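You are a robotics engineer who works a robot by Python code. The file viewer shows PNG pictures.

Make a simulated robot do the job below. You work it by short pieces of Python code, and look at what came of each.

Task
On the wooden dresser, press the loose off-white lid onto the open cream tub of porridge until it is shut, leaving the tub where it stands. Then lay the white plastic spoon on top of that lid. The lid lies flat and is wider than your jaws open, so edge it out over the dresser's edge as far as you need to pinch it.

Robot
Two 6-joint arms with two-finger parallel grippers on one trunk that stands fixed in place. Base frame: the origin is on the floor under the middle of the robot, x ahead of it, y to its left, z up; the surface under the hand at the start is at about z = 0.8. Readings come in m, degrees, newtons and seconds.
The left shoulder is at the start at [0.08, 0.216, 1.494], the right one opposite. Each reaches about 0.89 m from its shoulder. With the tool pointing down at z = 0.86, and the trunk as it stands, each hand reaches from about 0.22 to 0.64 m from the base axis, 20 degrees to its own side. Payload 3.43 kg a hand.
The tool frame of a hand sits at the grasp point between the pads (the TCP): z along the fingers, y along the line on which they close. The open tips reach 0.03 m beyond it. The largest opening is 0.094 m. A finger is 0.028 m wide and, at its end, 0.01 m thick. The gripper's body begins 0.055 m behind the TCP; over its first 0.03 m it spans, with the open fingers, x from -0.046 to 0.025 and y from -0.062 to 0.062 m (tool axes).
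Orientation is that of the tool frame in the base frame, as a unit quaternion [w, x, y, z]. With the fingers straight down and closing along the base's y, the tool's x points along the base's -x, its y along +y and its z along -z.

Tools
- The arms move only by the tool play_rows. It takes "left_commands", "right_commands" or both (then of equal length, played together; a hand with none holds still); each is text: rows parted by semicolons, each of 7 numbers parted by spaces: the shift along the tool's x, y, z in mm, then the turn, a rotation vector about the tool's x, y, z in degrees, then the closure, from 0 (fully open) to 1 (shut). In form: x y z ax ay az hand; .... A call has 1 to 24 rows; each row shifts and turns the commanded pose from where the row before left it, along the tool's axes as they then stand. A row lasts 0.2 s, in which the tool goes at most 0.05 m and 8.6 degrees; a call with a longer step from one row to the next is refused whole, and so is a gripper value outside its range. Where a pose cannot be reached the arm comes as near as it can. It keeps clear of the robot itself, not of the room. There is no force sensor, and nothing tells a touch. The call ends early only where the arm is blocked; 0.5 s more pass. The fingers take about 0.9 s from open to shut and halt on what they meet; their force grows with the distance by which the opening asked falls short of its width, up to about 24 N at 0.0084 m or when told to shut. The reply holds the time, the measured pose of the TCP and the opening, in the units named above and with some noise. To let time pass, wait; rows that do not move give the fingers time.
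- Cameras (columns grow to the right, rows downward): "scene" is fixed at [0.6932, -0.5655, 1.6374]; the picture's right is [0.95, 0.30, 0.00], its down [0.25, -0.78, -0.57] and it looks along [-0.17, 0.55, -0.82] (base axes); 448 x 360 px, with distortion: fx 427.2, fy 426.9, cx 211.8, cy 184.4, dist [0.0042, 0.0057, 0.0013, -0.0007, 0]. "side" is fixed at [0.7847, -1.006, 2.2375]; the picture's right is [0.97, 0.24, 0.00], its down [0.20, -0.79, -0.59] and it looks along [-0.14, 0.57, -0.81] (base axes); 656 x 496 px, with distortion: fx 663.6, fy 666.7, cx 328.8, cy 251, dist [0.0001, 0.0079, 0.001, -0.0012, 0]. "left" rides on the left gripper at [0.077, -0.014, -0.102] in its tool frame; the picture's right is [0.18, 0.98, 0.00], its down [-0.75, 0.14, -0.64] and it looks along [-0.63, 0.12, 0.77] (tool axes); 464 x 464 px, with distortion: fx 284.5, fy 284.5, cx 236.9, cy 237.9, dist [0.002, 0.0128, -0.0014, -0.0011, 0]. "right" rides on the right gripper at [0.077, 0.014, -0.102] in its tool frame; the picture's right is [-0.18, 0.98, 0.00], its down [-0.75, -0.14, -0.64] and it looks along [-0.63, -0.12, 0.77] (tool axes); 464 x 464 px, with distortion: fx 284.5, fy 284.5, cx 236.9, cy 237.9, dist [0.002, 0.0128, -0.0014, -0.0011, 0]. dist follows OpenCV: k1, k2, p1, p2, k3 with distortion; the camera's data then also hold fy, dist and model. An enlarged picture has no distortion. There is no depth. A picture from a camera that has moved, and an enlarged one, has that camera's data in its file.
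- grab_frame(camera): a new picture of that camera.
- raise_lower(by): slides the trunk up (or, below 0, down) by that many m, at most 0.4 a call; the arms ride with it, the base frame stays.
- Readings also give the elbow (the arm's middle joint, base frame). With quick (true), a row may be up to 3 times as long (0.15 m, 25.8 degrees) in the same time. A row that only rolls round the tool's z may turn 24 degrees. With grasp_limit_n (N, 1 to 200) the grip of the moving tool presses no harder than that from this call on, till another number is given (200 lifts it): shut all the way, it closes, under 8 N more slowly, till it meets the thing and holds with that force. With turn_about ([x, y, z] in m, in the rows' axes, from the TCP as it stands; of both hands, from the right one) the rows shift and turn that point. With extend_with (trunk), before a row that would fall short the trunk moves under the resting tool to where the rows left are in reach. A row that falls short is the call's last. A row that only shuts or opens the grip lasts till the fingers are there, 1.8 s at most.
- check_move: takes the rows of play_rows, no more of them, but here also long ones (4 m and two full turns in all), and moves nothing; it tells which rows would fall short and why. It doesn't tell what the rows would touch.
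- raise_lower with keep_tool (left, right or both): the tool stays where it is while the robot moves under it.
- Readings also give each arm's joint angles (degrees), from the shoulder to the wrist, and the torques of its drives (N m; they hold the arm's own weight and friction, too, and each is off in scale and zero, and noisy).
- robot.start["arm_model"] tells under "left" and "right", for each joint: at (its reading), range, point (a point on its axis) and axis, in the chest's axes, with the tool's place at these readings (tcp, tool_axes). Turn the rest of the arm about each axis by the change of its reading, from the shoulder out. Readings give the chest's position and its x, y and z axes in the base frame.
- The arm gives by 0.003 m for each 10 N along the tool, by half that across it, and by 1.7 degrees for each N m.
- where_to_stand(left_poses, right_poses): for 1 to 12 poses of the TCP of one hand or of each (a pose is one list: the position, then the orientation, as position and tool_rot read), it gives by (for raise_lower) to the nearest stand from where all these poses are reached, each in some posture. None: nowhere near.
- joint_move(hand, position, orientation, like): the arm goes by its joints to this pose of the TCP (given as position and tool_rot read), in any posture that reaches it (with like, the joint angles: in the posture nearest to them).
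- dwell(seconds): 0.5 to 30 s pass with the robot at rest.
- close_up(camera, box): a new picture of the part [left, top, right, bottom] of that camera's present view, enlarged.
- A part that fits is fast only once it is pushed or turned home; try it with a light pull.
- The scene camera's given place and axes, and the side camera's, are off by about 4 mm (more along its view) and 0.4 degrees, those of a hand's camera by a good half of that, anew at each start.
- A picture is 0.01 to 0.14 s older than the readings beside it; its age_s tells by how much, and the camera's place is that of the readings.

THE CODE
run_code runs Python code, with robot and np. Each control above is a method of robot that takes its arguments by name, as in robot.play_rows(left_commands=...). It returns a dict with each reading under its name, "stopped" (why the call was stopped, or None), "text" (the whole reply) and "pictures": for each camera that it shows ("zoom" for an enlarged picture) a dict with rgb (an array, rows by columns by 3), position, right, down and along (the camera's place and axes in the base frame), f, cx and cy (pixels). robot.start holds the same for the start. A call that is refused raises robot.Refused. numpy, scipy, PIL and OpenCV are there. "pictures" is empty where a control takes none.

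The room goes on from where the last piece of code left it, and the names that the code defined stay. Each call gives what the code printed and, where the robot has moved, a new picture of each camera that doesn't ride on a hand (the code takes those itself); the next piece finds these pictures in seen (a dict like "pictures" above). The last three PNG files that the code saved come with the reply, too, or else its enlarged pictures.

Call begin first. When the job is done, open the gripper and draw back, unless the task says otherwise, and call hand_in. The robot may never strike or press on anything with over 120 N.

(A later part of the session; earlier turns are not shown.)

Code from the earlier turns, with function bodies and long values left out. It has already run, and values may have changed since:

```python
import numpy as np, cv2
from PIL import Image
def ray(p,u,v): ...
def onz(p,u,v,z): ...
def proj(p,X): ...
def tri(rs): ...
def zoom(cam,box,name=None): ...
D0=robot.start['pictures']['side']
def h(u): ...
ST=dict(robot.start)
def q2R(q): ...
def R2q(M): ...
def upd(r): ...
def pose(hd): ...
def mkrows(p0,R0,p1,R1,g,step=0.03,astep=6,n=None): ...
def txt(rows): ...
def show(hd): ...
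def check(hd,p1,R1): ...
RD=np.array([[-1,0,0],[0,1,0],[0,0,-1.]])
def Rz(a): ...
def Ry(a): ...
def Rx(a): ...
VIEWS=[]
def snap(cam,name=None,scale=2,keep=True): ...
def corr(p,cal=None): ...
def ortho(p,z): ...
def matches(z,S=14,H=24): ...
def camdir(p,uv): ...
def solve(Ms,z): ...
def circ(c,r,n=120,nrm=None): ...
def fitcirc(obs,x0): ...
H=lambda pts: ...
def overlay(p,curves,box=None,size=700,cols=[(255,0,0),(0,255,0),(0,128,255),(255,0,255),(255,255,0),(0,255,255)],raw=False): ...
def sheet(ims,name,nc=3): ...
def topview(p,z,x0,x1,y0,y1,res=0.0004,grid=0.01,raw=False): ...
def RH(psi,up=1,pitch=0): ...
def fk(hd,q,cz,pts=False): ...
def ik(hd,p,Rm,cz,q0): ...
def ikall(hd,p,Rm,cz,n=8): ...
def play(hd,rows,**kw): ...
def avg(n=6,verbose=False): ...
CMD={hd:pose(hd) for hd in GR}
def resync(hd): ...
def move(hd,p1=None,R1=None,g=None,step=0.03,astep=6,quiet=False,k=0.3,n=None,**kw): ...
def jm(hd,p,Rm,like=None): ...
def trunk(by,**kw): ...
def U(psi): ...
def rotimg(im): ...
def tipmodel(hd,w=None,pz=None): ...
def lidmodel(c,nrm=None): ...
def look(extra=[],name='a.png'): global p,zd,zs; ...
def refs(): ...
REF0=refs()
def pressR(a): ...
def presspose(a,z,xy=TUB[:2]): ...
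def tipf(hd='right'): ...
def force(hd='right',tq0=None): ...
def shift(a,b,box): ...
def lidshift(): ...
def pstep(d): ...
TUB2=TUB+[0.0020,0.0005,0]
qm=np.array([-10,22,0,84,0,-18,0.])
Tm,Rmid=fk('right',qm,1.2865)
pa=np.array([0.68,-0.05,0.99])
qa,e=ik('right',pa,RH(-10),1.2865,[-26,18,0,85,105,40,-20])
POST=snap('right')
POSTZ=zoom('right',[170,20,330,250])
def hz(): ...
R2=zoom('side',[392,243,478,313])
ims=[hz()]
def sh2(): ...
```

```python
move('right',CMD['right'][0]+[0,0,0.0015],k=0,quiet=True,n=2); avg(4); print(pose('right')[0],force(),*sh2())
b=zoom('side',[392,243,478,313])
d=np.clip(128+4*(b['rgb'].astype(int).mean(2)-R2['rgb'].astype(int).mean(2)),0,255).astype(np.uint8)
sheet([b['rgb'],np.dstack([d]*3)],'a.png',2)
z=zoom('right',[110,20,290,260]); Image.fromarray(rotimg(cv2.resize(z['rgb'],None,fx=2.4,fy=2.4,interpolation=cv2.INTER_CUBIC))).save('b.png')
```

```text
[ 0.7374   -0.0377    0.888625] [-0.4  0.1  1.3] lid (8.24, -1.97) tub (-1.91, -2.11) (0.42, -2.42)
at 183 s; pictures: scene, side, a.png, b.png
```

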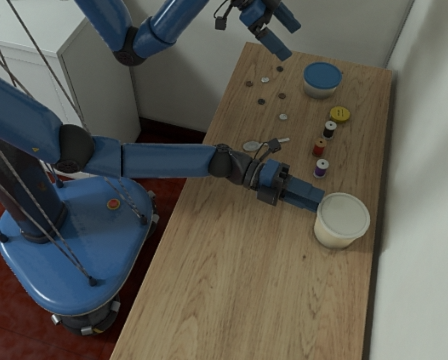

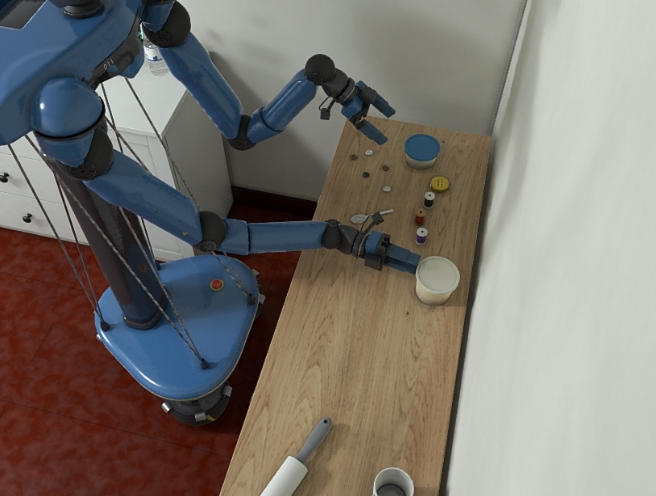

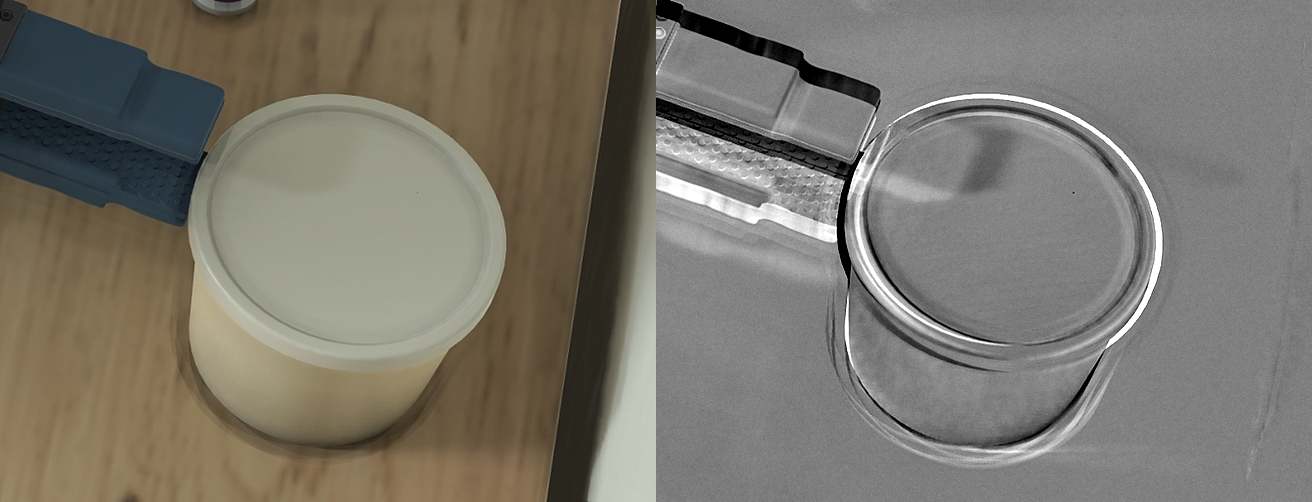

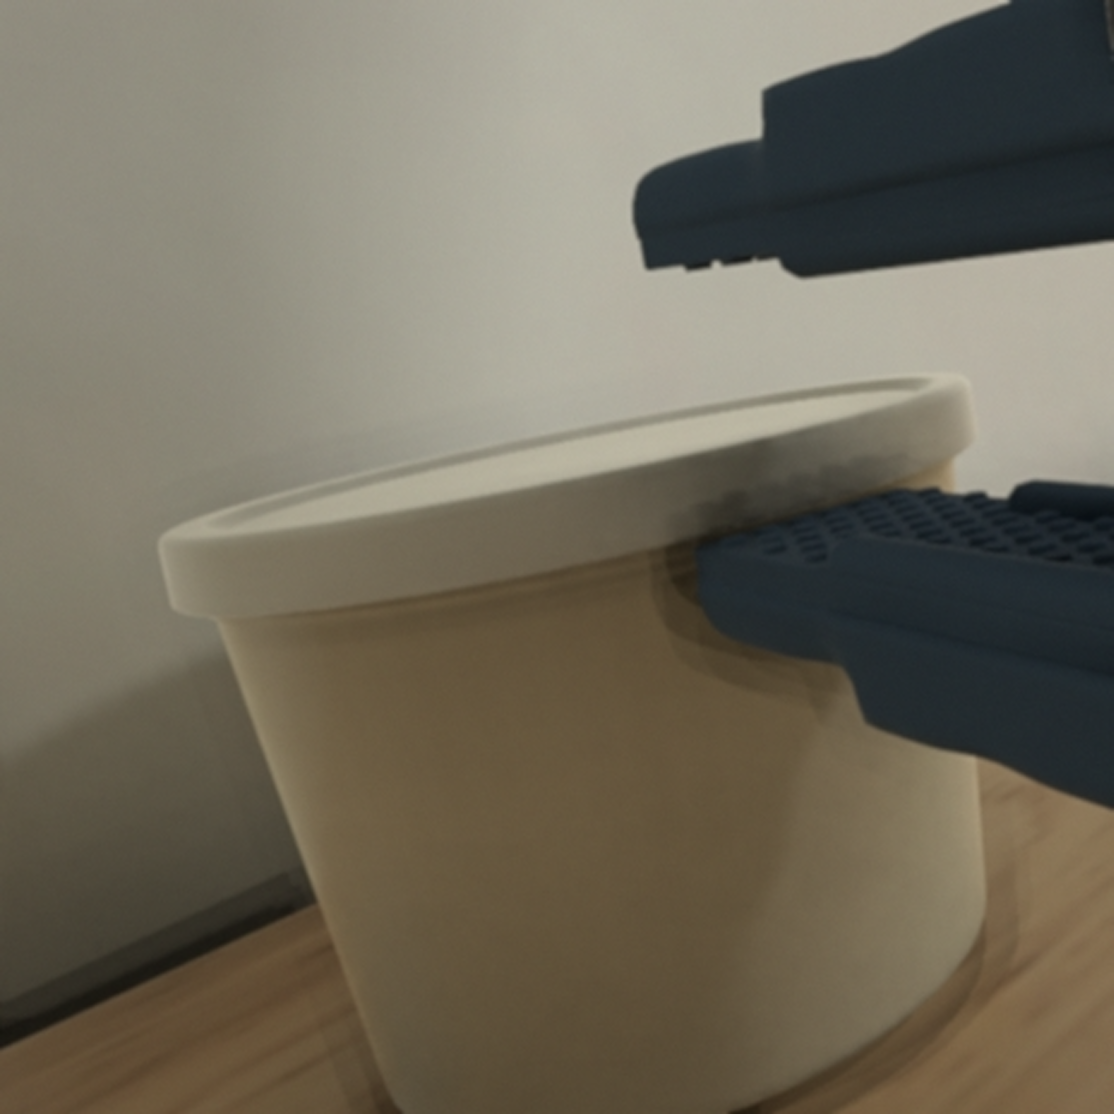

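```python
move('right',CMD['right'][0]+[0,0,-0.007],k=0,step=0.001)
move('right',CMD['right'][0]+[0,0,-0.003]-U(-10)*0.003,k=0,step=0.001)
move('right',CMD['right'][0]-U(-10)*0.03,step=0.006)
print(sh2(),lidshift())
z=zoom('right',[130,0,310,240]); Image.fromarray(rotimg(cv2.resize(z['rgb'],None,fx=2.0,fy=2.0,interpolation=cv2.INTER_CUBIC))).save('b.png')
sheet([topview(VIEWS[i],0.803,0.52,0.70,0.08,0.24,res=0.00033) for i in (16,17,21)],'a.png')
```

```text
right p [ 0.7384 -0.0378  0.8837] z [ 0.985 -0.173 -0.002] y [ 0.002 -0.     1.   ] w 0.0279 q [-25.1, 27.2, 0.0, 51.7, 75.1, 36.5, 18.5] tq [0.62, 13.27, 1.04, 7.71, -0.88, 0.62, 0.0] chest 1.2865
right p [ 0.7356 -0.0375  0.8789] z [ 0.985 -0.173 -0.004] y [0.004 0.002 1.   ] w 0.0279 q [-25.3, 26.9, 0.0, 51.6, 74.6, 36.8, 19.0] tq [0.06, 12.55, 1.45, 8.4, -0.69, 0.53, -0.01] chest 1.2865
right p [ 0.704  -0.0335  0.8779] z [ 0.985 -0.173 -0.004] y [0.004 0.002 1.   ] w 0.0279 q [-27.4, 21.4, 0.0, 60.2, 79.6, 38.1, 13.3] tq [0.76, 11.89, 0.85, 8.61, -0.79, 0.31, 0.05] chest 1.2865
('lid', (-2.82, -1.26), 'tub', (-2.26, 0.4), (-1.8, -1.0)) ('lid', (3.84, -1.91), 'tub', (3.52, -1.41))
at 187 s; pictures: scene, side, b.png, a.png
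```

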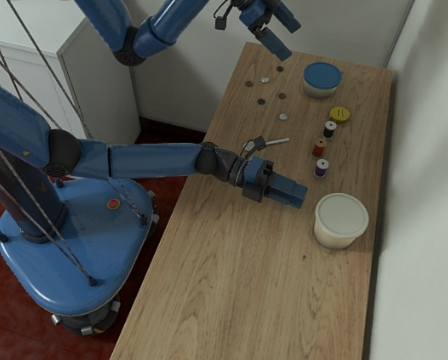

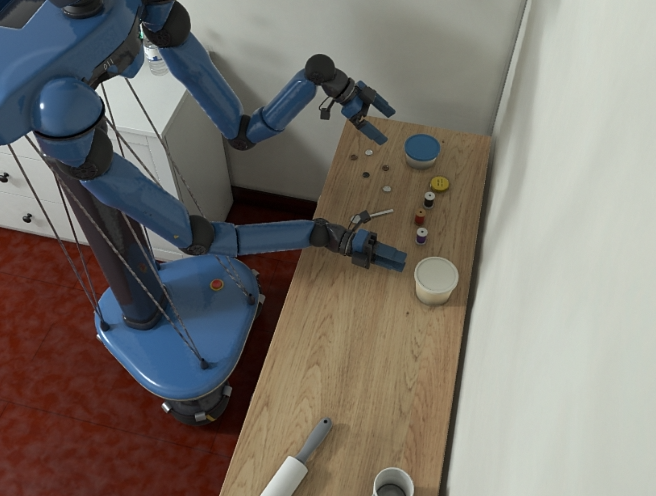

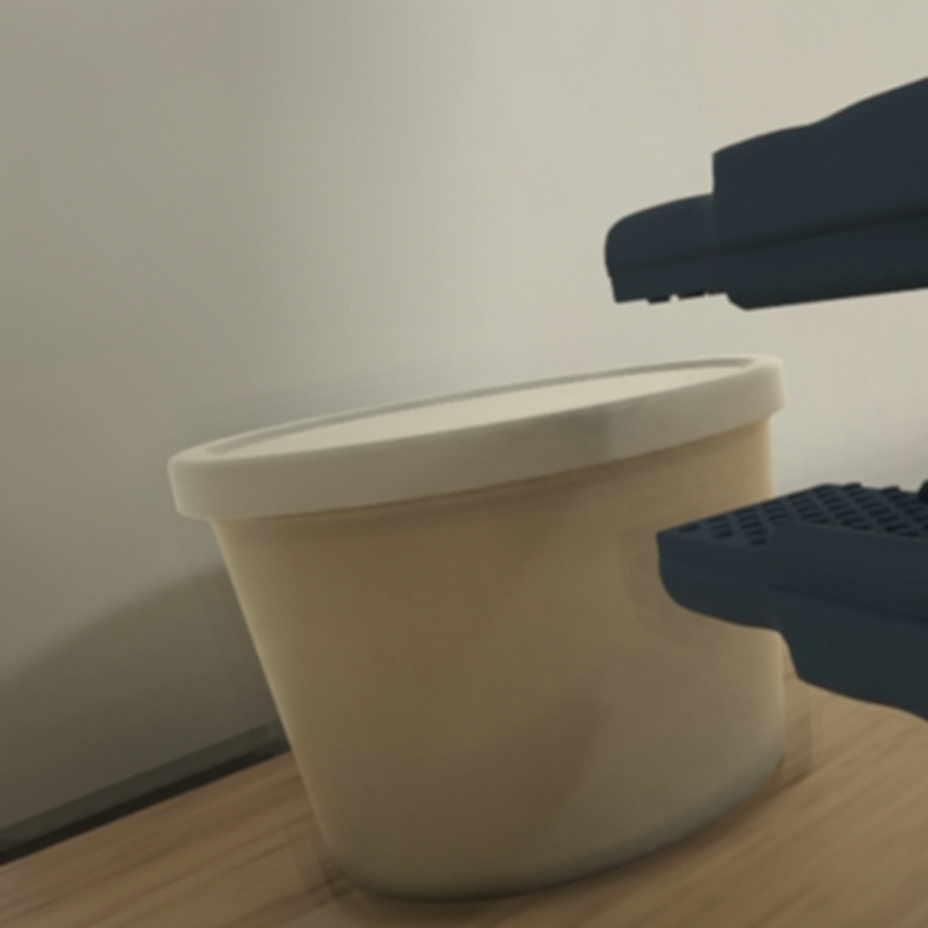

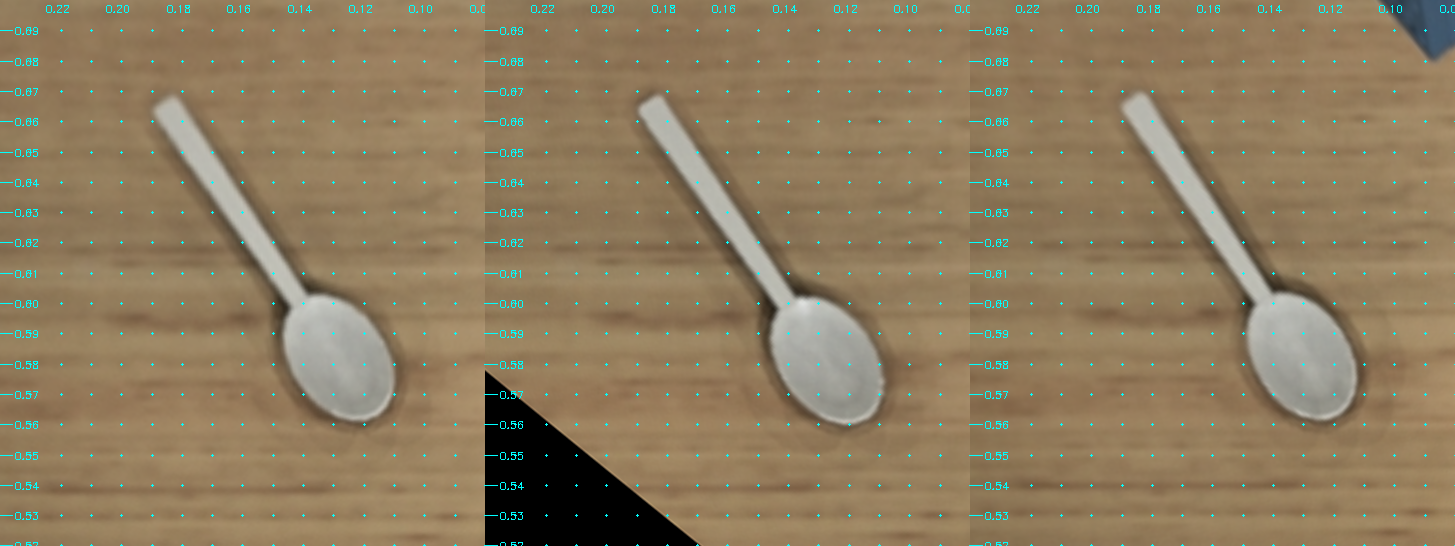

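```python
TUB3=np.array([0.8164,-0.0525,0.875])
pl_=[0.50,0.44,1.15]; Rl_=Rz(25)@Ry(-55)@RD
print(check('left',pl_,Rl_))
move('left',pl_,Rl_)
move('right',[0.68,-0.05,1.0],RH(-10),step=0.025)
jm('right',Tm,Rmid,qm)
move('right',[0.70,-0.04,1.02],Rz(16)@Ry(-40)@RD)
SA=34.2; LEAN=26
def spR(az): return Rz(az)@Ry(-LEAN)@RD
def sppose(az,pt): return np.array(pt)-spR(az)@np.array([0.014,0,0.030])
NECK=np.array([0.600,0.1403]); GP=NECK+U(SA)[:2]*0.014
for cz in (1.2865,1.22):
  for az,pt_ in ((SA,np.r_[GP,0.802]),(SA,np.r_[GP,0.92]),(12.4,np.r_[TUB3[:2],0.92]),(12.4,np.r_[TUB3[:2],0.88])):
    q,e=ik('right',sppose(az,pt_),spR(az),cz,[-20,40,0,70,0,-80,0]); print(cz,pt_,q.round(0),round(e,1),fk('right',q,cz,True)[2][3].round(2))
print(check('right',sppose(SA,np.r_[GP,0.90]),spR(SA)))
```

```text
every row is in reach
left p [0.498  0.4406 1.1487] z [ 0.742  0.347 -0.573] y [-0.424  0.906 -0.001] w 0.0942 q [29.8, 24.4, 0.0, 139.7, 4.1, -109.2, -1.3] tq [-1.4, 13.41, -0.43, 2.59, -0.01, 0.94, 0.02] chest 1.2865
right p [ 0.6807 -0.0494  0.9994] z [ 0.985 -0.173 -0.004] y [0.004 0.002 1.   ] w 0.0279 q [-26.9, 15.3, 0.0, 91.3, 111.2, 40.1, -26.7] tq [0.07, 10.7, 1.2, 8.18, -0.92, -0.41, 0.01] chest 1.2865
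None
right p [ 0.7587 -0.0957  1.0095] z [ 0.984  0.176 -0.033] y [-0.176  0.984 -0.001] w 0.0279 q [-10.0, 21.9, 0.0, 84.3, 0.3, -18.1, -0.4] tq [-0.15, 12.39, 0.93, 9.16, -0.1, 1.21, 0.02] chest 1.2865
right p [ 0.7017 -0.039   1.0222] z [ 0.615  0.18  -0.768] y [-0.277  0.961  0.003] w 0.0279 q [-15.7, 35.6, 0.0, 92.4, 0.3, -88.1, -0.1] tq [0.58, 14.46, 1.03, 7.35, 0.1, 0.78, 0.02] chest 1.2865
1.2865 [0.61157913 0.14816917 0.802     ] [-34.  34.   0.  64.  -0. -73.   0.] 0.0 [ 0.27 -0.08  1.01]
1.2865 [0.61157913 0.14816917 0.92      ] [-34.  38.   0.  79.  -0. -91.   0.] 0.0 [ 0.29 -0.07  1.03]
1.2865 [ 0.8164 -0.0525  0.92  ] [-12.  66.   0.  24.  -0. -64.   0.] 0.0 [ 0.42 -0.14  1.18]
1.2865 [ 0.8164 -0.0525  0.88  ] [-12.  68.   0.  12.  -0. -53.   0.] 5.1 [ 0.42 -0.14  1.19]
1.22 [0.61157913 0.14816917 0.802     ] [-34.  36.   0.  74.  -0. -83.   0.] 0.0 [ 0.28 -0.08  0.95]
1.22 [0.61157913 0.14816917 0.92      ] [ -34.   43.    0.   83.   -0. -100.    0.] 0.0 [ 0.31 -0.06  0.98]
1.22 [ 0.8164 -0.0525  0.92  ] [-12.  66.   0.  36.  -0. -76.   0.] 0.0 [ 0.42 -0.14  1.11]
1.22 [ 0.8164 -0.0525  0.88  ] [-12.  65.   0.  31.  -0. -70.   0.] 0.0 [ 0.42 -0.14  1.1 ]
every row is in reach
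at 196 s; pictures: scene, side
```

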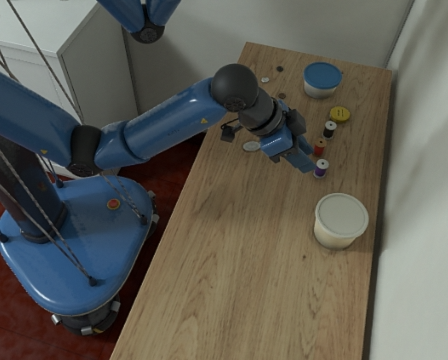

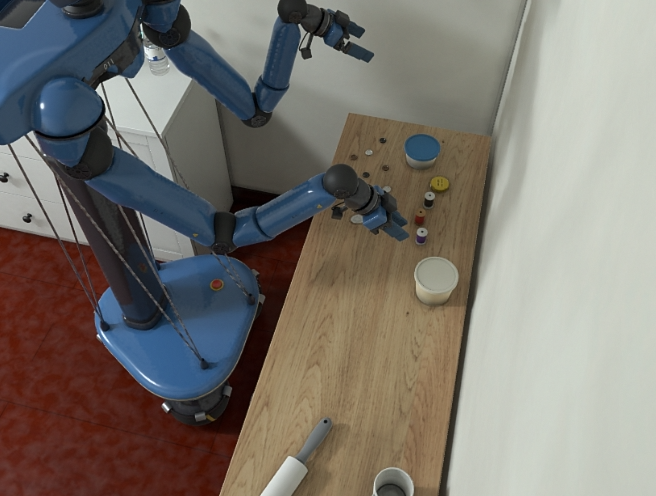

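```python
LEAN=28
trunk(-0.075)
move('right',sppose(SA,np.r_[GP,0.90]),spR(SA))
move('right',sppose(SA,np.r_[GP,0.835]),spR(SA),step=0.015)
move('right',sppose(SA,np.r_[GP,0.822]),spR(SA),step=0.006)
avg(1); show('right')
p=snap('right')
z=zoom('right',[130,20,330,260]); z['cam']='right'
axis=np.array([np.r_[NECK+U(SA)[:2]*s,0.808-max(s,0)*0.06] for s in np.arange(-0.045,0.081,0.005)])
sheet([overlay(p,[axis,tipmodel('right')],box=[120,0,350,260],size=700),topview(p,0.807,0.52,0.70,0.08,0.24,res=0.00025)],'a.png',2)
```

```text
None
left p [0.4984 0.4387 1.0751] z [ 0.743  0.346 -0.573] y [-0.423  0.906  0.   ] w 0.0942 q [29.8, 24.3, 0.0, 139.6, 4.1, -108.9, -1.4] tq [-1.16, 13.01, -0.32, 2.63, 0.02, 1.0, 0.0] chest 1.2126
right p [ 0.7005 -0.0388  0.9474] z [ 0.616  0.179 -0.767] y [-0.275  0.961  0.003] w 0.0279 q [-15.7, 35.4, 0.0, 92.4, 0.3, -87.8, -0.1] tq [0.51, 13.96, 0.91, 7.37, 0.0, 1.0, 0.0] chest 1.2126
right p [0.6117 0.1457 0.9309] z [ 0.39   0.263 -0.882] y [-0.558  0.83   0.   ] w 0.0279 q [-34.4, 40.6, 0.0, 84.1, -0.2, -96.6, 0.4] tq [0.92, 14.64, 0.84, 7.53, 0.13, 0.7, 0.01] chest 1.2126
right p [0.6114 0.1465 0.8673] z [ 0.388  0.264 -0.883] y [-0.559  0.829  0.003] w 0.0279 q [-34.4, 36.2, 0.0, 79.8, -0.1, -87.9, 0.4] tq [0.02, 14.41, 0.84, 8.46, -0.03, 0.68, 0.04] chest 1.2126
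right p [0.6098 0.1462 0.8551] z [ 0.39   0.265 -0.882] y [-0.558  0.83   0.002] w 0.0279 q [-34.4, 35.5, 0.0, 78.5, -0.1, -86.0, 0.4] tq [0.52, 14.68, 0.66, 7.76, 0.05, 0.78, 0.05] chest 1.2126
right p [0.61   0.1462 0.8554] z [ 0.39   0.265 -0.882] y [-0.558  0.83   0.002] w 0.0279 q [-34.4, 35.6, 0.0, 78.5, -0.1, -86.0, 0.4] tq [-0.15, 14.82, 1.26, 8.07, -0.02, 0.64, -0.06] chest 1.2126
at 203 s; pictures: scene, side, a.png
```

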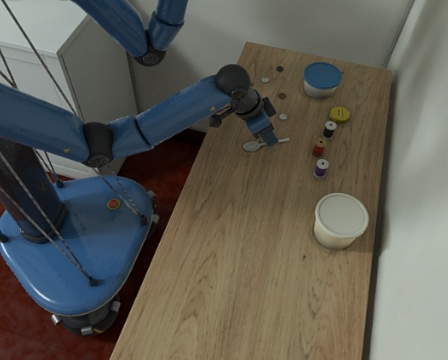

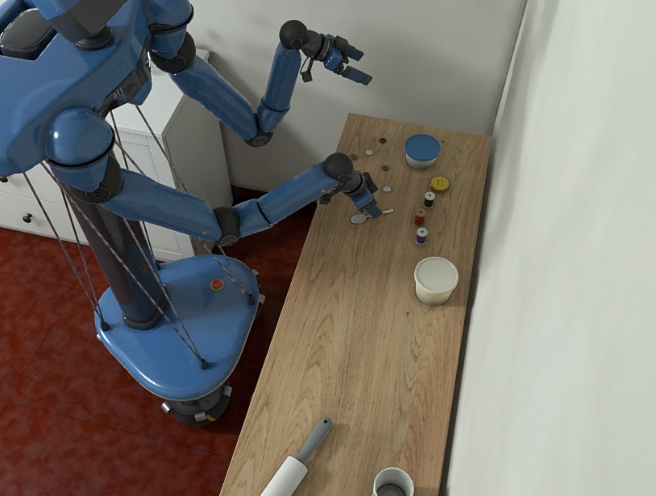

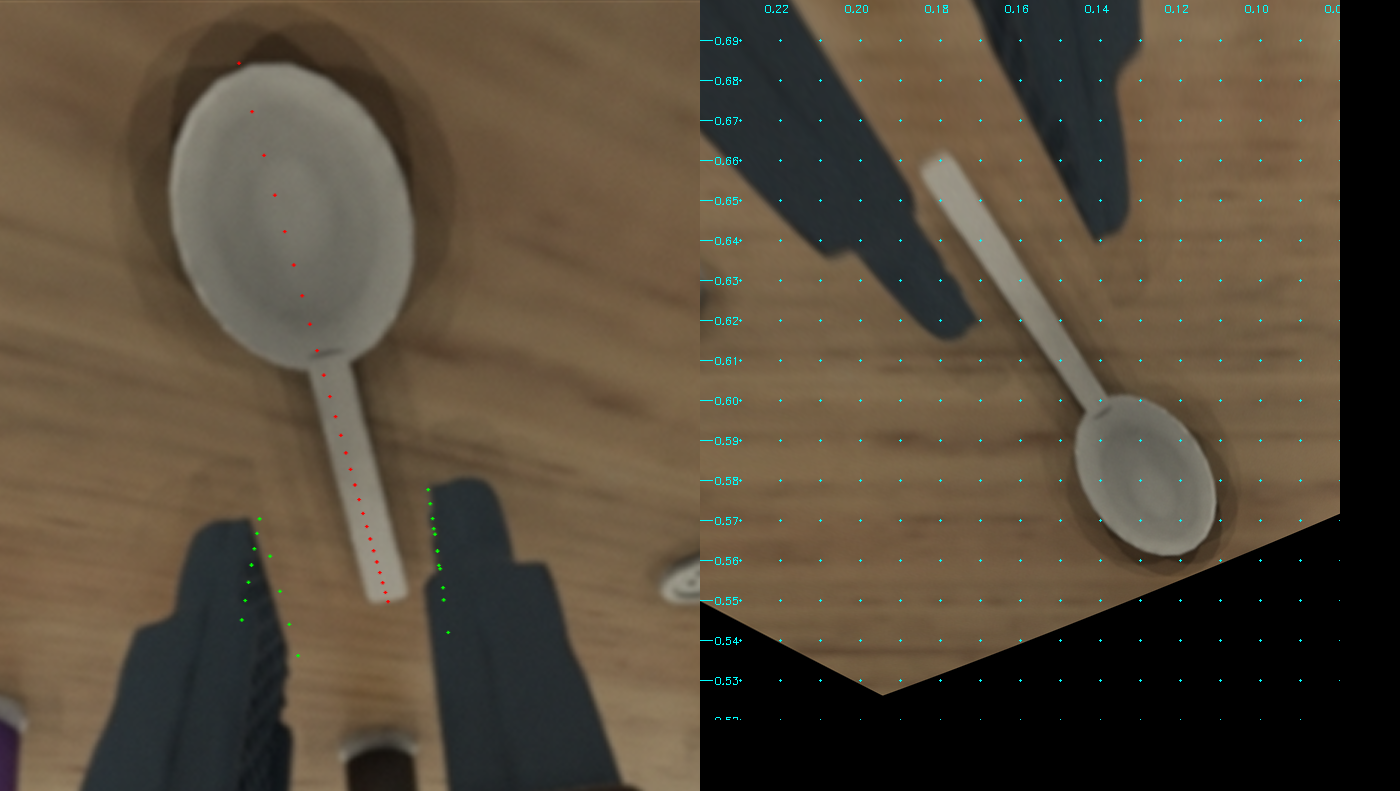

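```python
move('right',sppose(SA,np.r_[GP,0.808]),spR(SA),g=0.79,step=0.005)
move('right',sppose(SA,np.r_[GP,0.8025]),spR(SA),step=0.002)
avg(1); print(pose('right')[0]+pose('right')[1]@[0.014,0,0.03], CMD['right'][0]+spR(SA)@[0.014,0,0.03])
p0_=snap('right')
move('right',g=1.0,n=6,k=0,grasp_limit_n=10)
avg(1); show('right'); GRASP=(CMD['right'],pose('right'),fk('right',ST['right_joint angles'],ST['chest position'][2]))
p1_=snap('right')
zs=zoom('side',[335,185,415,245])
sheet([overlay(x,[axis[:1]],box=[120,0,350,260],size=560) for x in (p0_,p1_)]+[zs['rgb']],'a.png',3)
```

```text
right p [0.6099 0.1474 0.8405] z [ 0.387  0.27  -0.882] y [-0.566  0.824  0.004] w 0.0201 q [-34.3, 34.9, 0.0, 77.3, 0.1, -84.0, -0.1] tq [0.08, 14.43, 0.8, 8.02, 0.0, 0.71, 0.05] chest 1.2126
right p [0.611  0.1469 0.8351] z [ 0.387  0.266 -0.883] y [-0.564  0.826  0.001] w 0.0201 q [-34.3, 34.7, 0.0, 76.4, 0.2, -83.1, -0.1] tq [0.33, 14.36, 1.05, 7.95, 0.04, 0.77, 0.02] chest 1.2126
[0.61240218 0.14791121 0.80213928] [0.61183288 0.14807894 0.80236169]
right p [0.6107 0.1474 0.8347] z [ 0.386  0.261 -0.885] y [-0.567  0.824 -0.005] w 0.0062 q [-34.5, 34.8, 0.0, 76.3, -0.4, -83.2, -0.1] tq [0.19, 14.4, 1.05, 8.2, 0.01, 0.64, 0.02] chest 1.2126
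right p [0.6107 0.1474 0.8347] z [ 0.386  0.261 -0.885] y [-0.567  0.824 -0.005] w 0.0062 q [-34.5, 34.8, 0.0, 76.3, -0.4, -83.2, -0.1] tq [-0.33, 14.43, 0.86, 8.11, -0.01, 0.65, 0.0] chest 1.2126
at 208 s; pictures: scene, side, a.png
```

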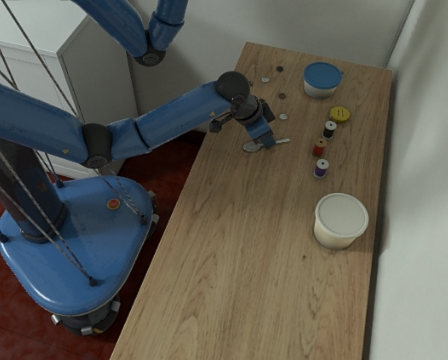

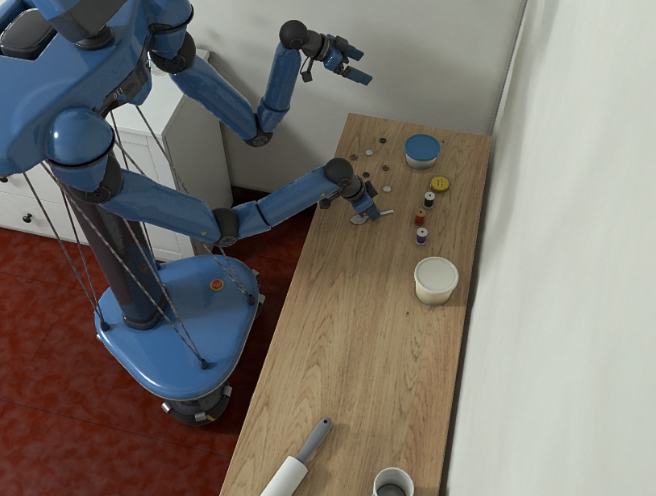

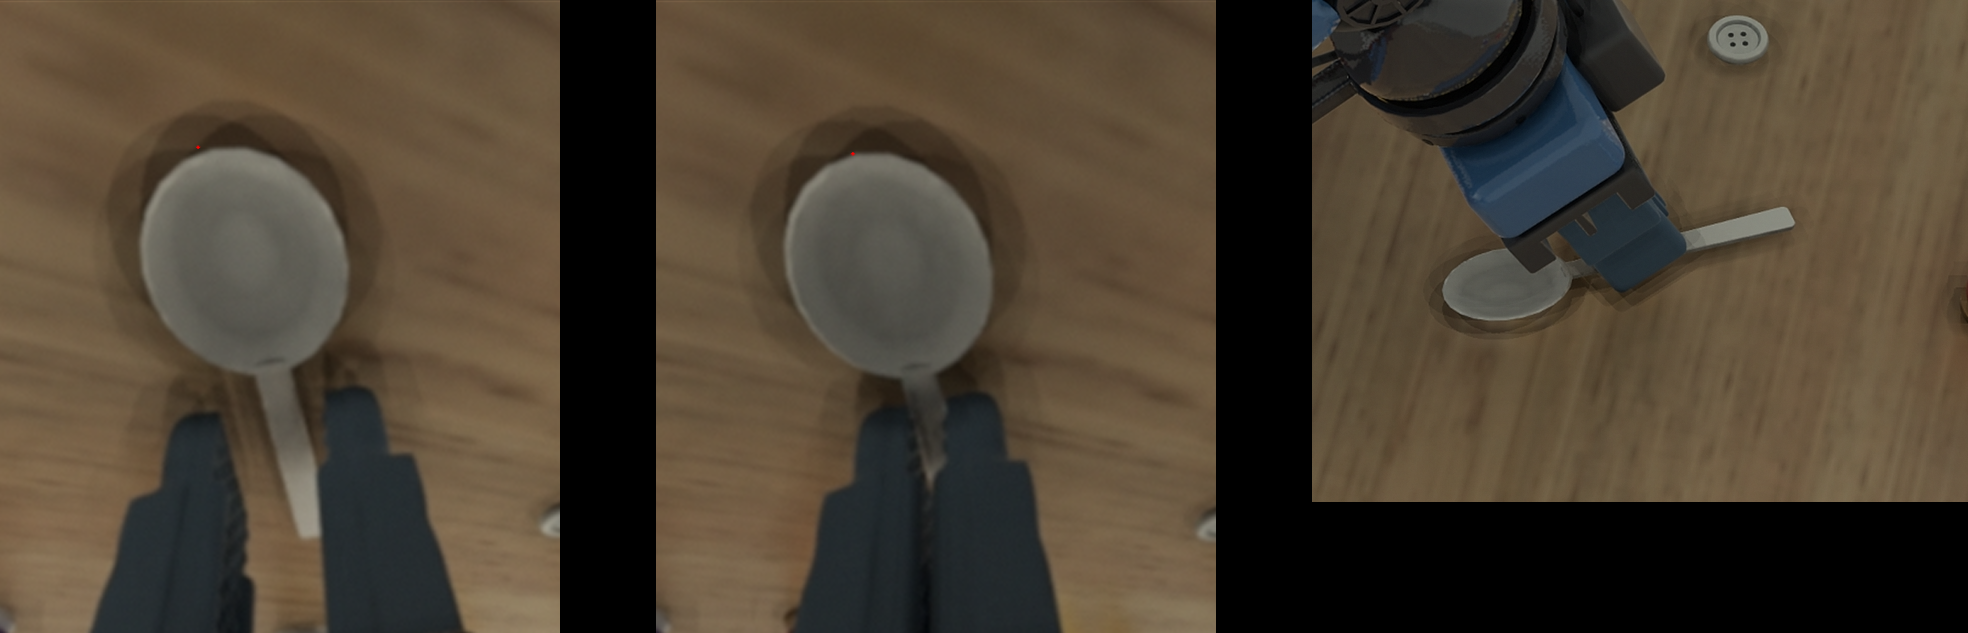

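```python
move('right',sppose(SA,np.r_[GP,0.825]),spR(SA),step=0.005)
p2_=snap('right')
print('shift in hand',shift(p1_,p2_,(185,70,255,160)),ST['right_gripper_width'])
if ST['right_gripper_width']>0.004:
    move('right',sppose(SA,np.r_[GP,0.92]),spR(SA),step=0.015)
    move('right',sppose(12.4,np.r_[TUB3[:2],0.92]),spR(12.4),step=0.015)
    move('right',sppose(12.4,np.r_[TUB3[:2],0.89]),spR(12.4),step=0.006)
avg(1)
p3_=snap('right'); a,b=refs()
sheet([overlay(x,[axis[:1]],box=[90,0,380,260],size=560) for x in (p2_,p3_)]+[a['rgb'],b['rgb']],'a.png',2)
```

```text
right p [0.6109 0.1473 0.8574] z [ 0.386  0.261 -0.885] y [-0.567  0.824 -0.005] w 0.0062 q [-34.5, 36.0, 0.0, 78.4, -0.4, -86.6, -0.1] tq [0.08, 14.4, 1.04, 8.0, 0.0, 0.73, 0.02] chest 1.2126
shift in hand (0.31, 0.32) 0.0062
right p [0.6105 0.1473 0.9525] z [ 0.389  0.257 -0.885] y [-0.559  0.829 -0.004] w 0.0063 q [-34.6, 42.5, 0.0, 84.9, -0.6, -99.6, 0.3] tq [0.5, 14.87, 1.16, 6.92, -0.02, 0.7, 0.04] chest 1.2126
right p [ 0.8156 -0.0531  0.956 ] z [ 0.458  0.098 -0.884] y [-0.211  0.978 -0.001] w 0.0063 q [-12.5, 63.7, 0.0, 42.2, -0.2, -78.1, 0.3] tq [-0.38, 18.61, 0.77, 8.44, -0.08, 0.59, 0.04] chest 1.2126
right p [ 0.8139 -0.0531  0.9229] z [ 0.456  0.098 -0.885] y [-0.215  0.977 -0.002] w 0.0063 q [-12.6, 62.1, 0.0, 39.6, -0.3, -73.9, 0.3] tq [0.34, 18.47, 1.29, 7.77, -0.03, 0.73, 0.02] chest 1.2126
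at 218 s; pictures: scene, side, a.png
```

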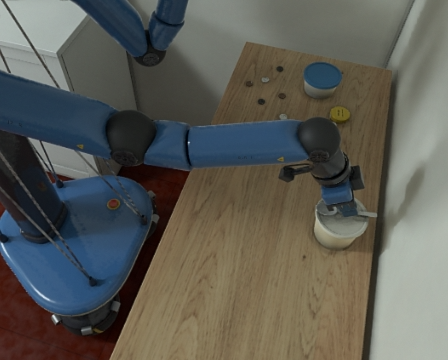

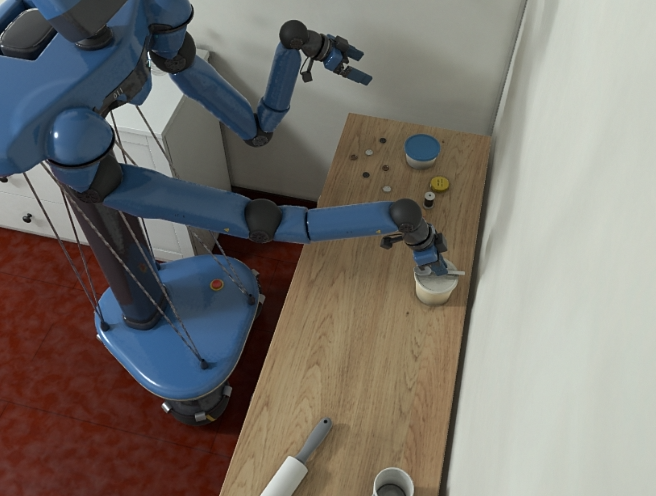

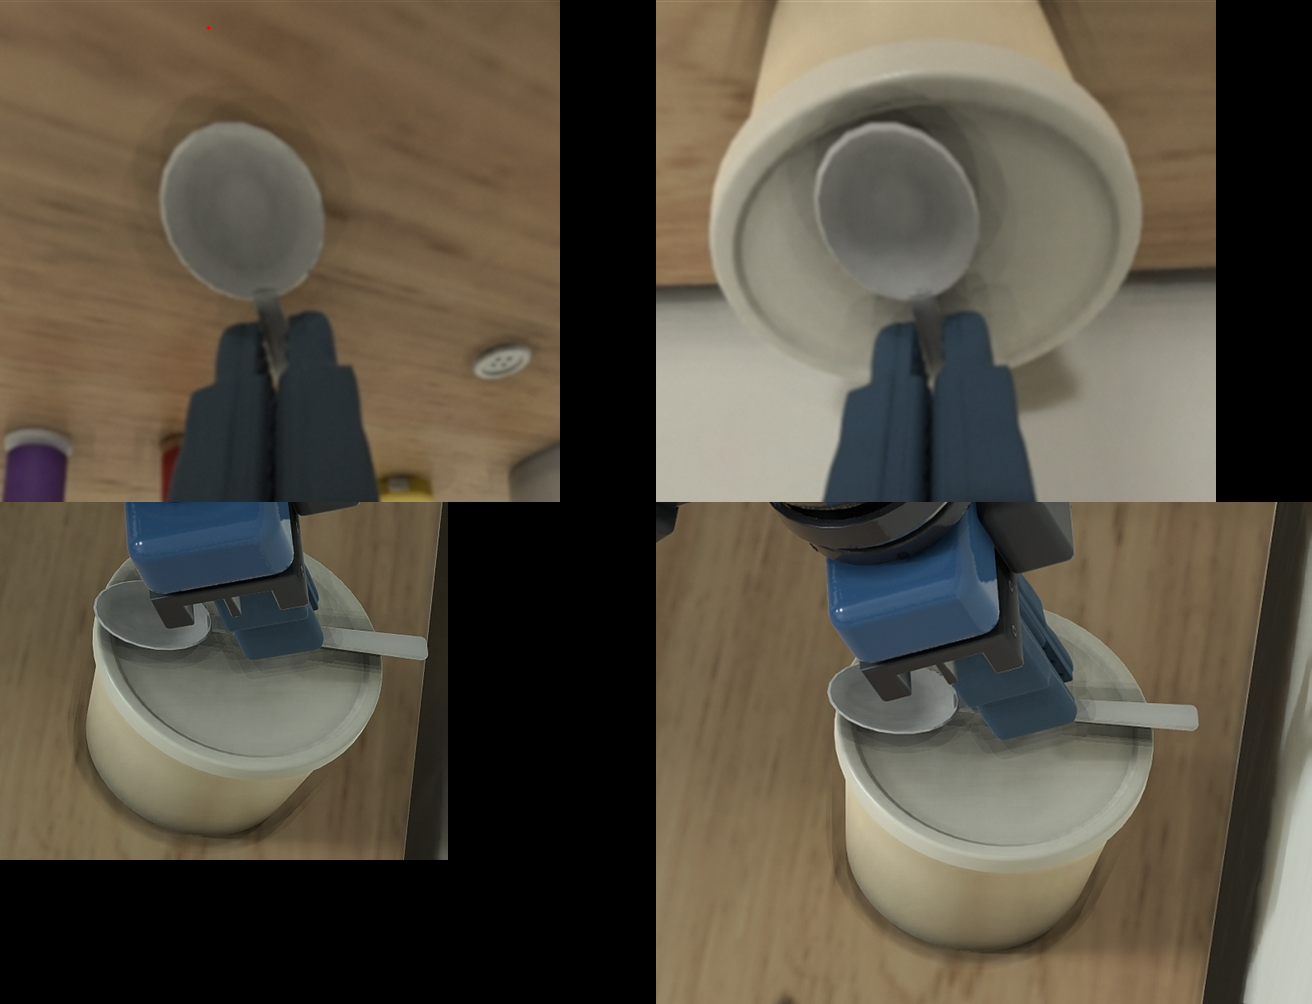

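```python
tgt=TUB3[:2]-U(12.4)[:2]*0.001
move('right',sppose(12.4,np.r_[tgt,0.8835]),spR(12.4),step=0.003)
move('right',sppose(12.4,np.r_[tgt,0.8805]),spR(12.4),step=0.001,k=0)
avg(1); print(pose('right')[0]+pose('right')[1]@[0.014,0,0.03])
p4_=snap('right'); print(shift(p3_,p4_,(185,70,255,160)))
for g in (0.90,0.85,0.75): move('right',g=g,n=2,k=0,quiet=True)
p5_=snap('right')
move('right',sppose(12.4,np.r_[tgt,0.90]),spR(12.4),step=0.005)
move('right',sppose(12.4,np.r_[tgt-[0.02,0],0.95]),spR(12.4),step=0.015)
p6_=snap('right'); a,b=refs()
sheet([overlay(x,[axis[:1]],box=[90,0,380,260],size=560) for x in (p5_,p6_)]+[a['rgb'],b['rgb']],'a.png',2)
```

```text
right p [ 0.8144 -0.054   0.9162] z [ 0.456  0.098 -0.885] y [-0.215  0.977 -0.002] w 0.0063 q [-12.6, 61.6, 0.0, 39.5, -0.3, -73.3, 0.3] tq [0.95, 18.2, 1.0, 8.38, -0.01, 0.66, -0.02] chest 1.2126
right p [ 0.8125 -0.0519  0.9139] z [ 0.454  0.1   -0.885] y [-0.213  0.977  0.001] w 0.0063 q [-12.6, 61.6, 0.0, 38.9, -0.3, -72.8, 0.4] tq [0.14, 17.39, 1.04, 6.91, -0.01, 0.65, 0.02] chest 1.2127
[ 0.81398766 -0.05160386  0.88083353]
(-0.58, 0.51)
right p [ 0.8136 -0.0521  0.9323] z [ 0.457  0.101 -0.884] y [-0.219  0.976 -0.001] w 0.0231 q [-12.6, 61.8, 0.0, 41.9, -0.1, -75.7, 0.0] tq [0.09, 18.36, 1.02, 7.89, 0.01, 0.85, 0.03] chest 1.2126
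right p [ 0.7927 -0.0524  0.9834] z [ 0.459  0.102 -0.882] y [-0.219  0.976 -0.001] w 0.0231 q [-13.0, 59.8, 0.0, 55.5, -0.3, -87.3, 0.3] tq [0.16, 18.39, 1.09, 7.68, 0.06, 0.79, 0.0] chest 1.2126
Traceback (most recent call last):
  File "code47", line 12, in <module>
    sheet([overlay(x,[axis[:1]],box=[90,0,380,260],size=560) for x in (p5_,p6_)]+[a['rgb'],b['rgb']],'a.png',2)
           ~~~~~~~^^^^^^^^^^^^^^^^^^^^^^^^^^^^^^^^^^^^^^^^^^
  File "code9", line 30, in overlay
    for u,v in a: cv2.circle(im,(int(round((u-box[0])*s*16)),int(round((v-box[1])*s*16))),18,cols[k%len(cols)],-1,cv2.LINE_AA,4)
                  ~~~~~~~~~~^^^^^^^^^^^^^^^^^^^^^^^^^^^^^^^^^^^^^^^^^^^^^^^^^^^^^^^^^^^^^^^^^^^^^^^^^^^^^^^^^^^^^^^^^^^^^^^^^^^^
cv2.error: OpenCV(4.12.0) :-1: error: (-5:Bad argument) in function 'circle'
> Overload resolution failed:
>  - Can't parse 'center'. Sequence item with index 0 has a wrong type
>  - Can't parse 'center'. Sequence item with index 0 has a wrong type
at 226 s; pictures: scene, side, 430_zoom.png, 431_zoom.png
```

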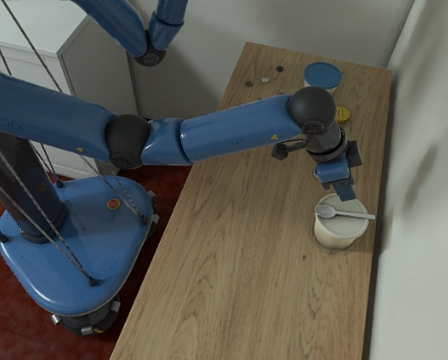

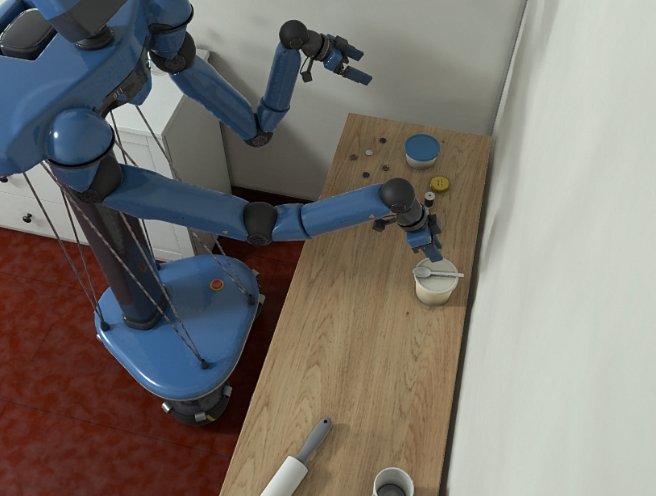

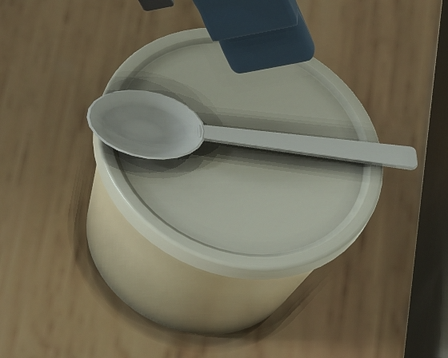

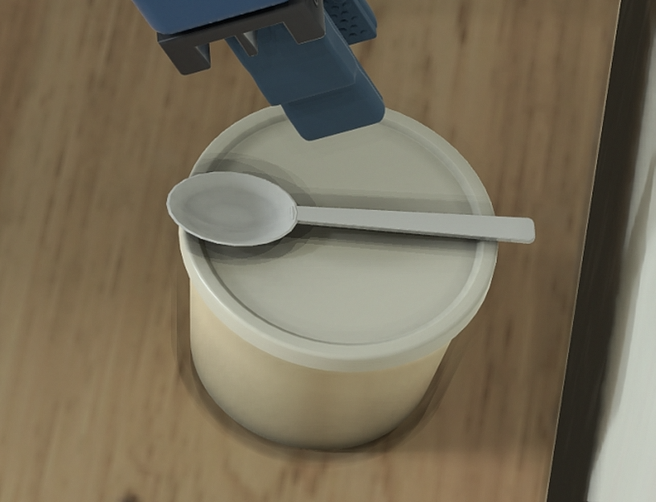

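```python
move('right',[0.70,-0.08,1.03],Rz(12)@Ry(-40)@RD,g=0.0,step=0.02,grasp_limit_n=200)
pf=snap('right')
move('right',[0.55,-0.26,1.08],Ry(-55)@RD,step=0.03)
a0,b0=refs(); upd(robot.dwell(seconds=4)); a1,b1=refs()
print('spoon drift',shift(b0,b1,(165,165,540,255)),'tub vs before press',shift(REF0[1],b1,(180,395,420,475)))
sd=snap('side',keep=False)
d=np.clip(128+2*(sd['rgb'].astype(int).mean(2)-D0['rgb'].astype(int).mean(2)),0,255).astype(np.uint8)
sheet([b1['rgb'],np.dstack([d]*3),rotimg(rotimg(pf['rgb'])),a1['rgb']],'a.png',2)
```

```text
right p [ 0.6992 -0.0809  1.0285] z [ 0.629  0.131 -0.766] y [-0.203  0.979  0.   ] w 0.094 q [-12.5, 41.8, 0.0, 98.2, -0.5, -99.9, 0.6] tq [-0.18, 14.93, 1.04, 6.55, -0.09, 0.84, -0.01] chest 1.2126
right p [ 0.5496 -0.2592  1.08  ] z [ 0.821  0.004 -0.571] y [-0.004  1.     0.003] w 0.094 q [8.6, 25.1, 0.0, 139.9, 7.7, -110.0, -2.3] tq [0.66, 9.31, 0.82, 4.7, 0.13, 1.05, -0.01] chest 1.2126
spoon drift (-0.0, 0.0) tub vs before press (4.16, 0.71)
at 235 s; pictures: scene, side, a.png
```

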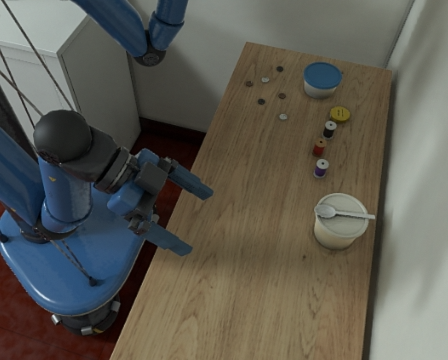

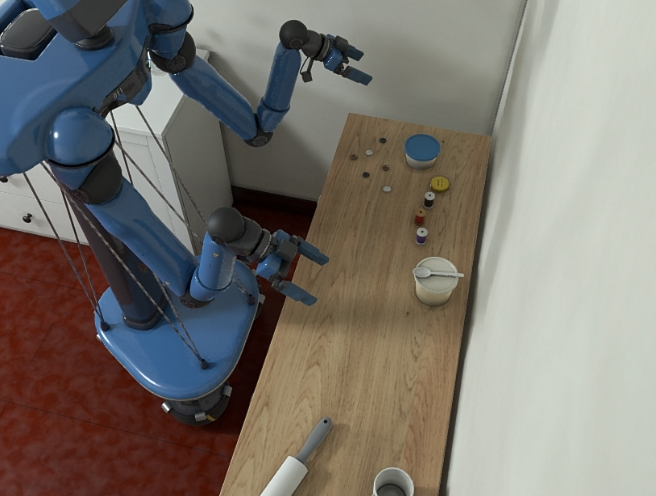

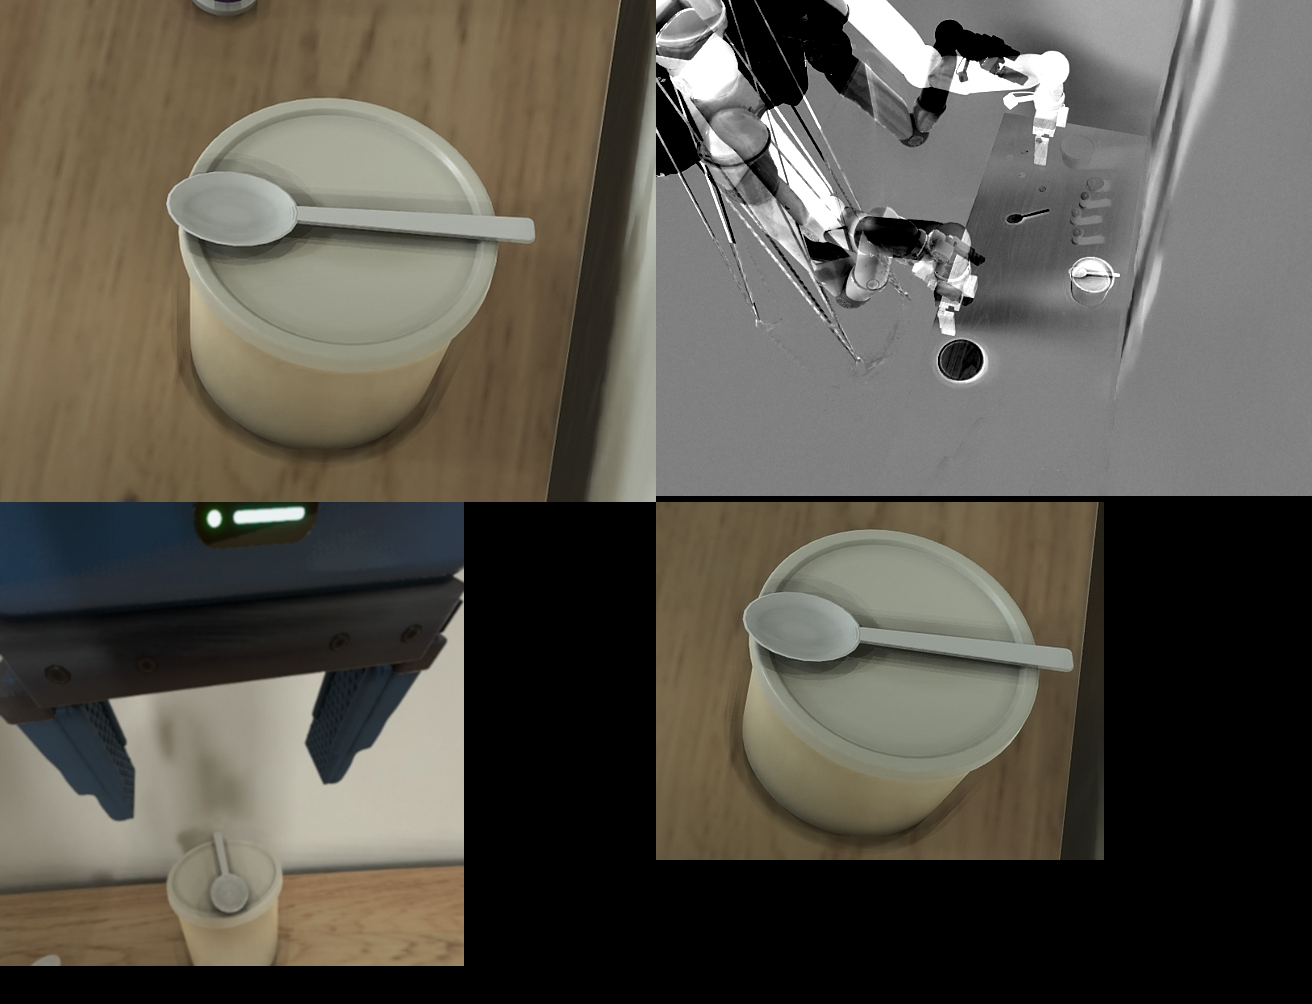

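Request:
hand_in()

```text
Handed in.
```

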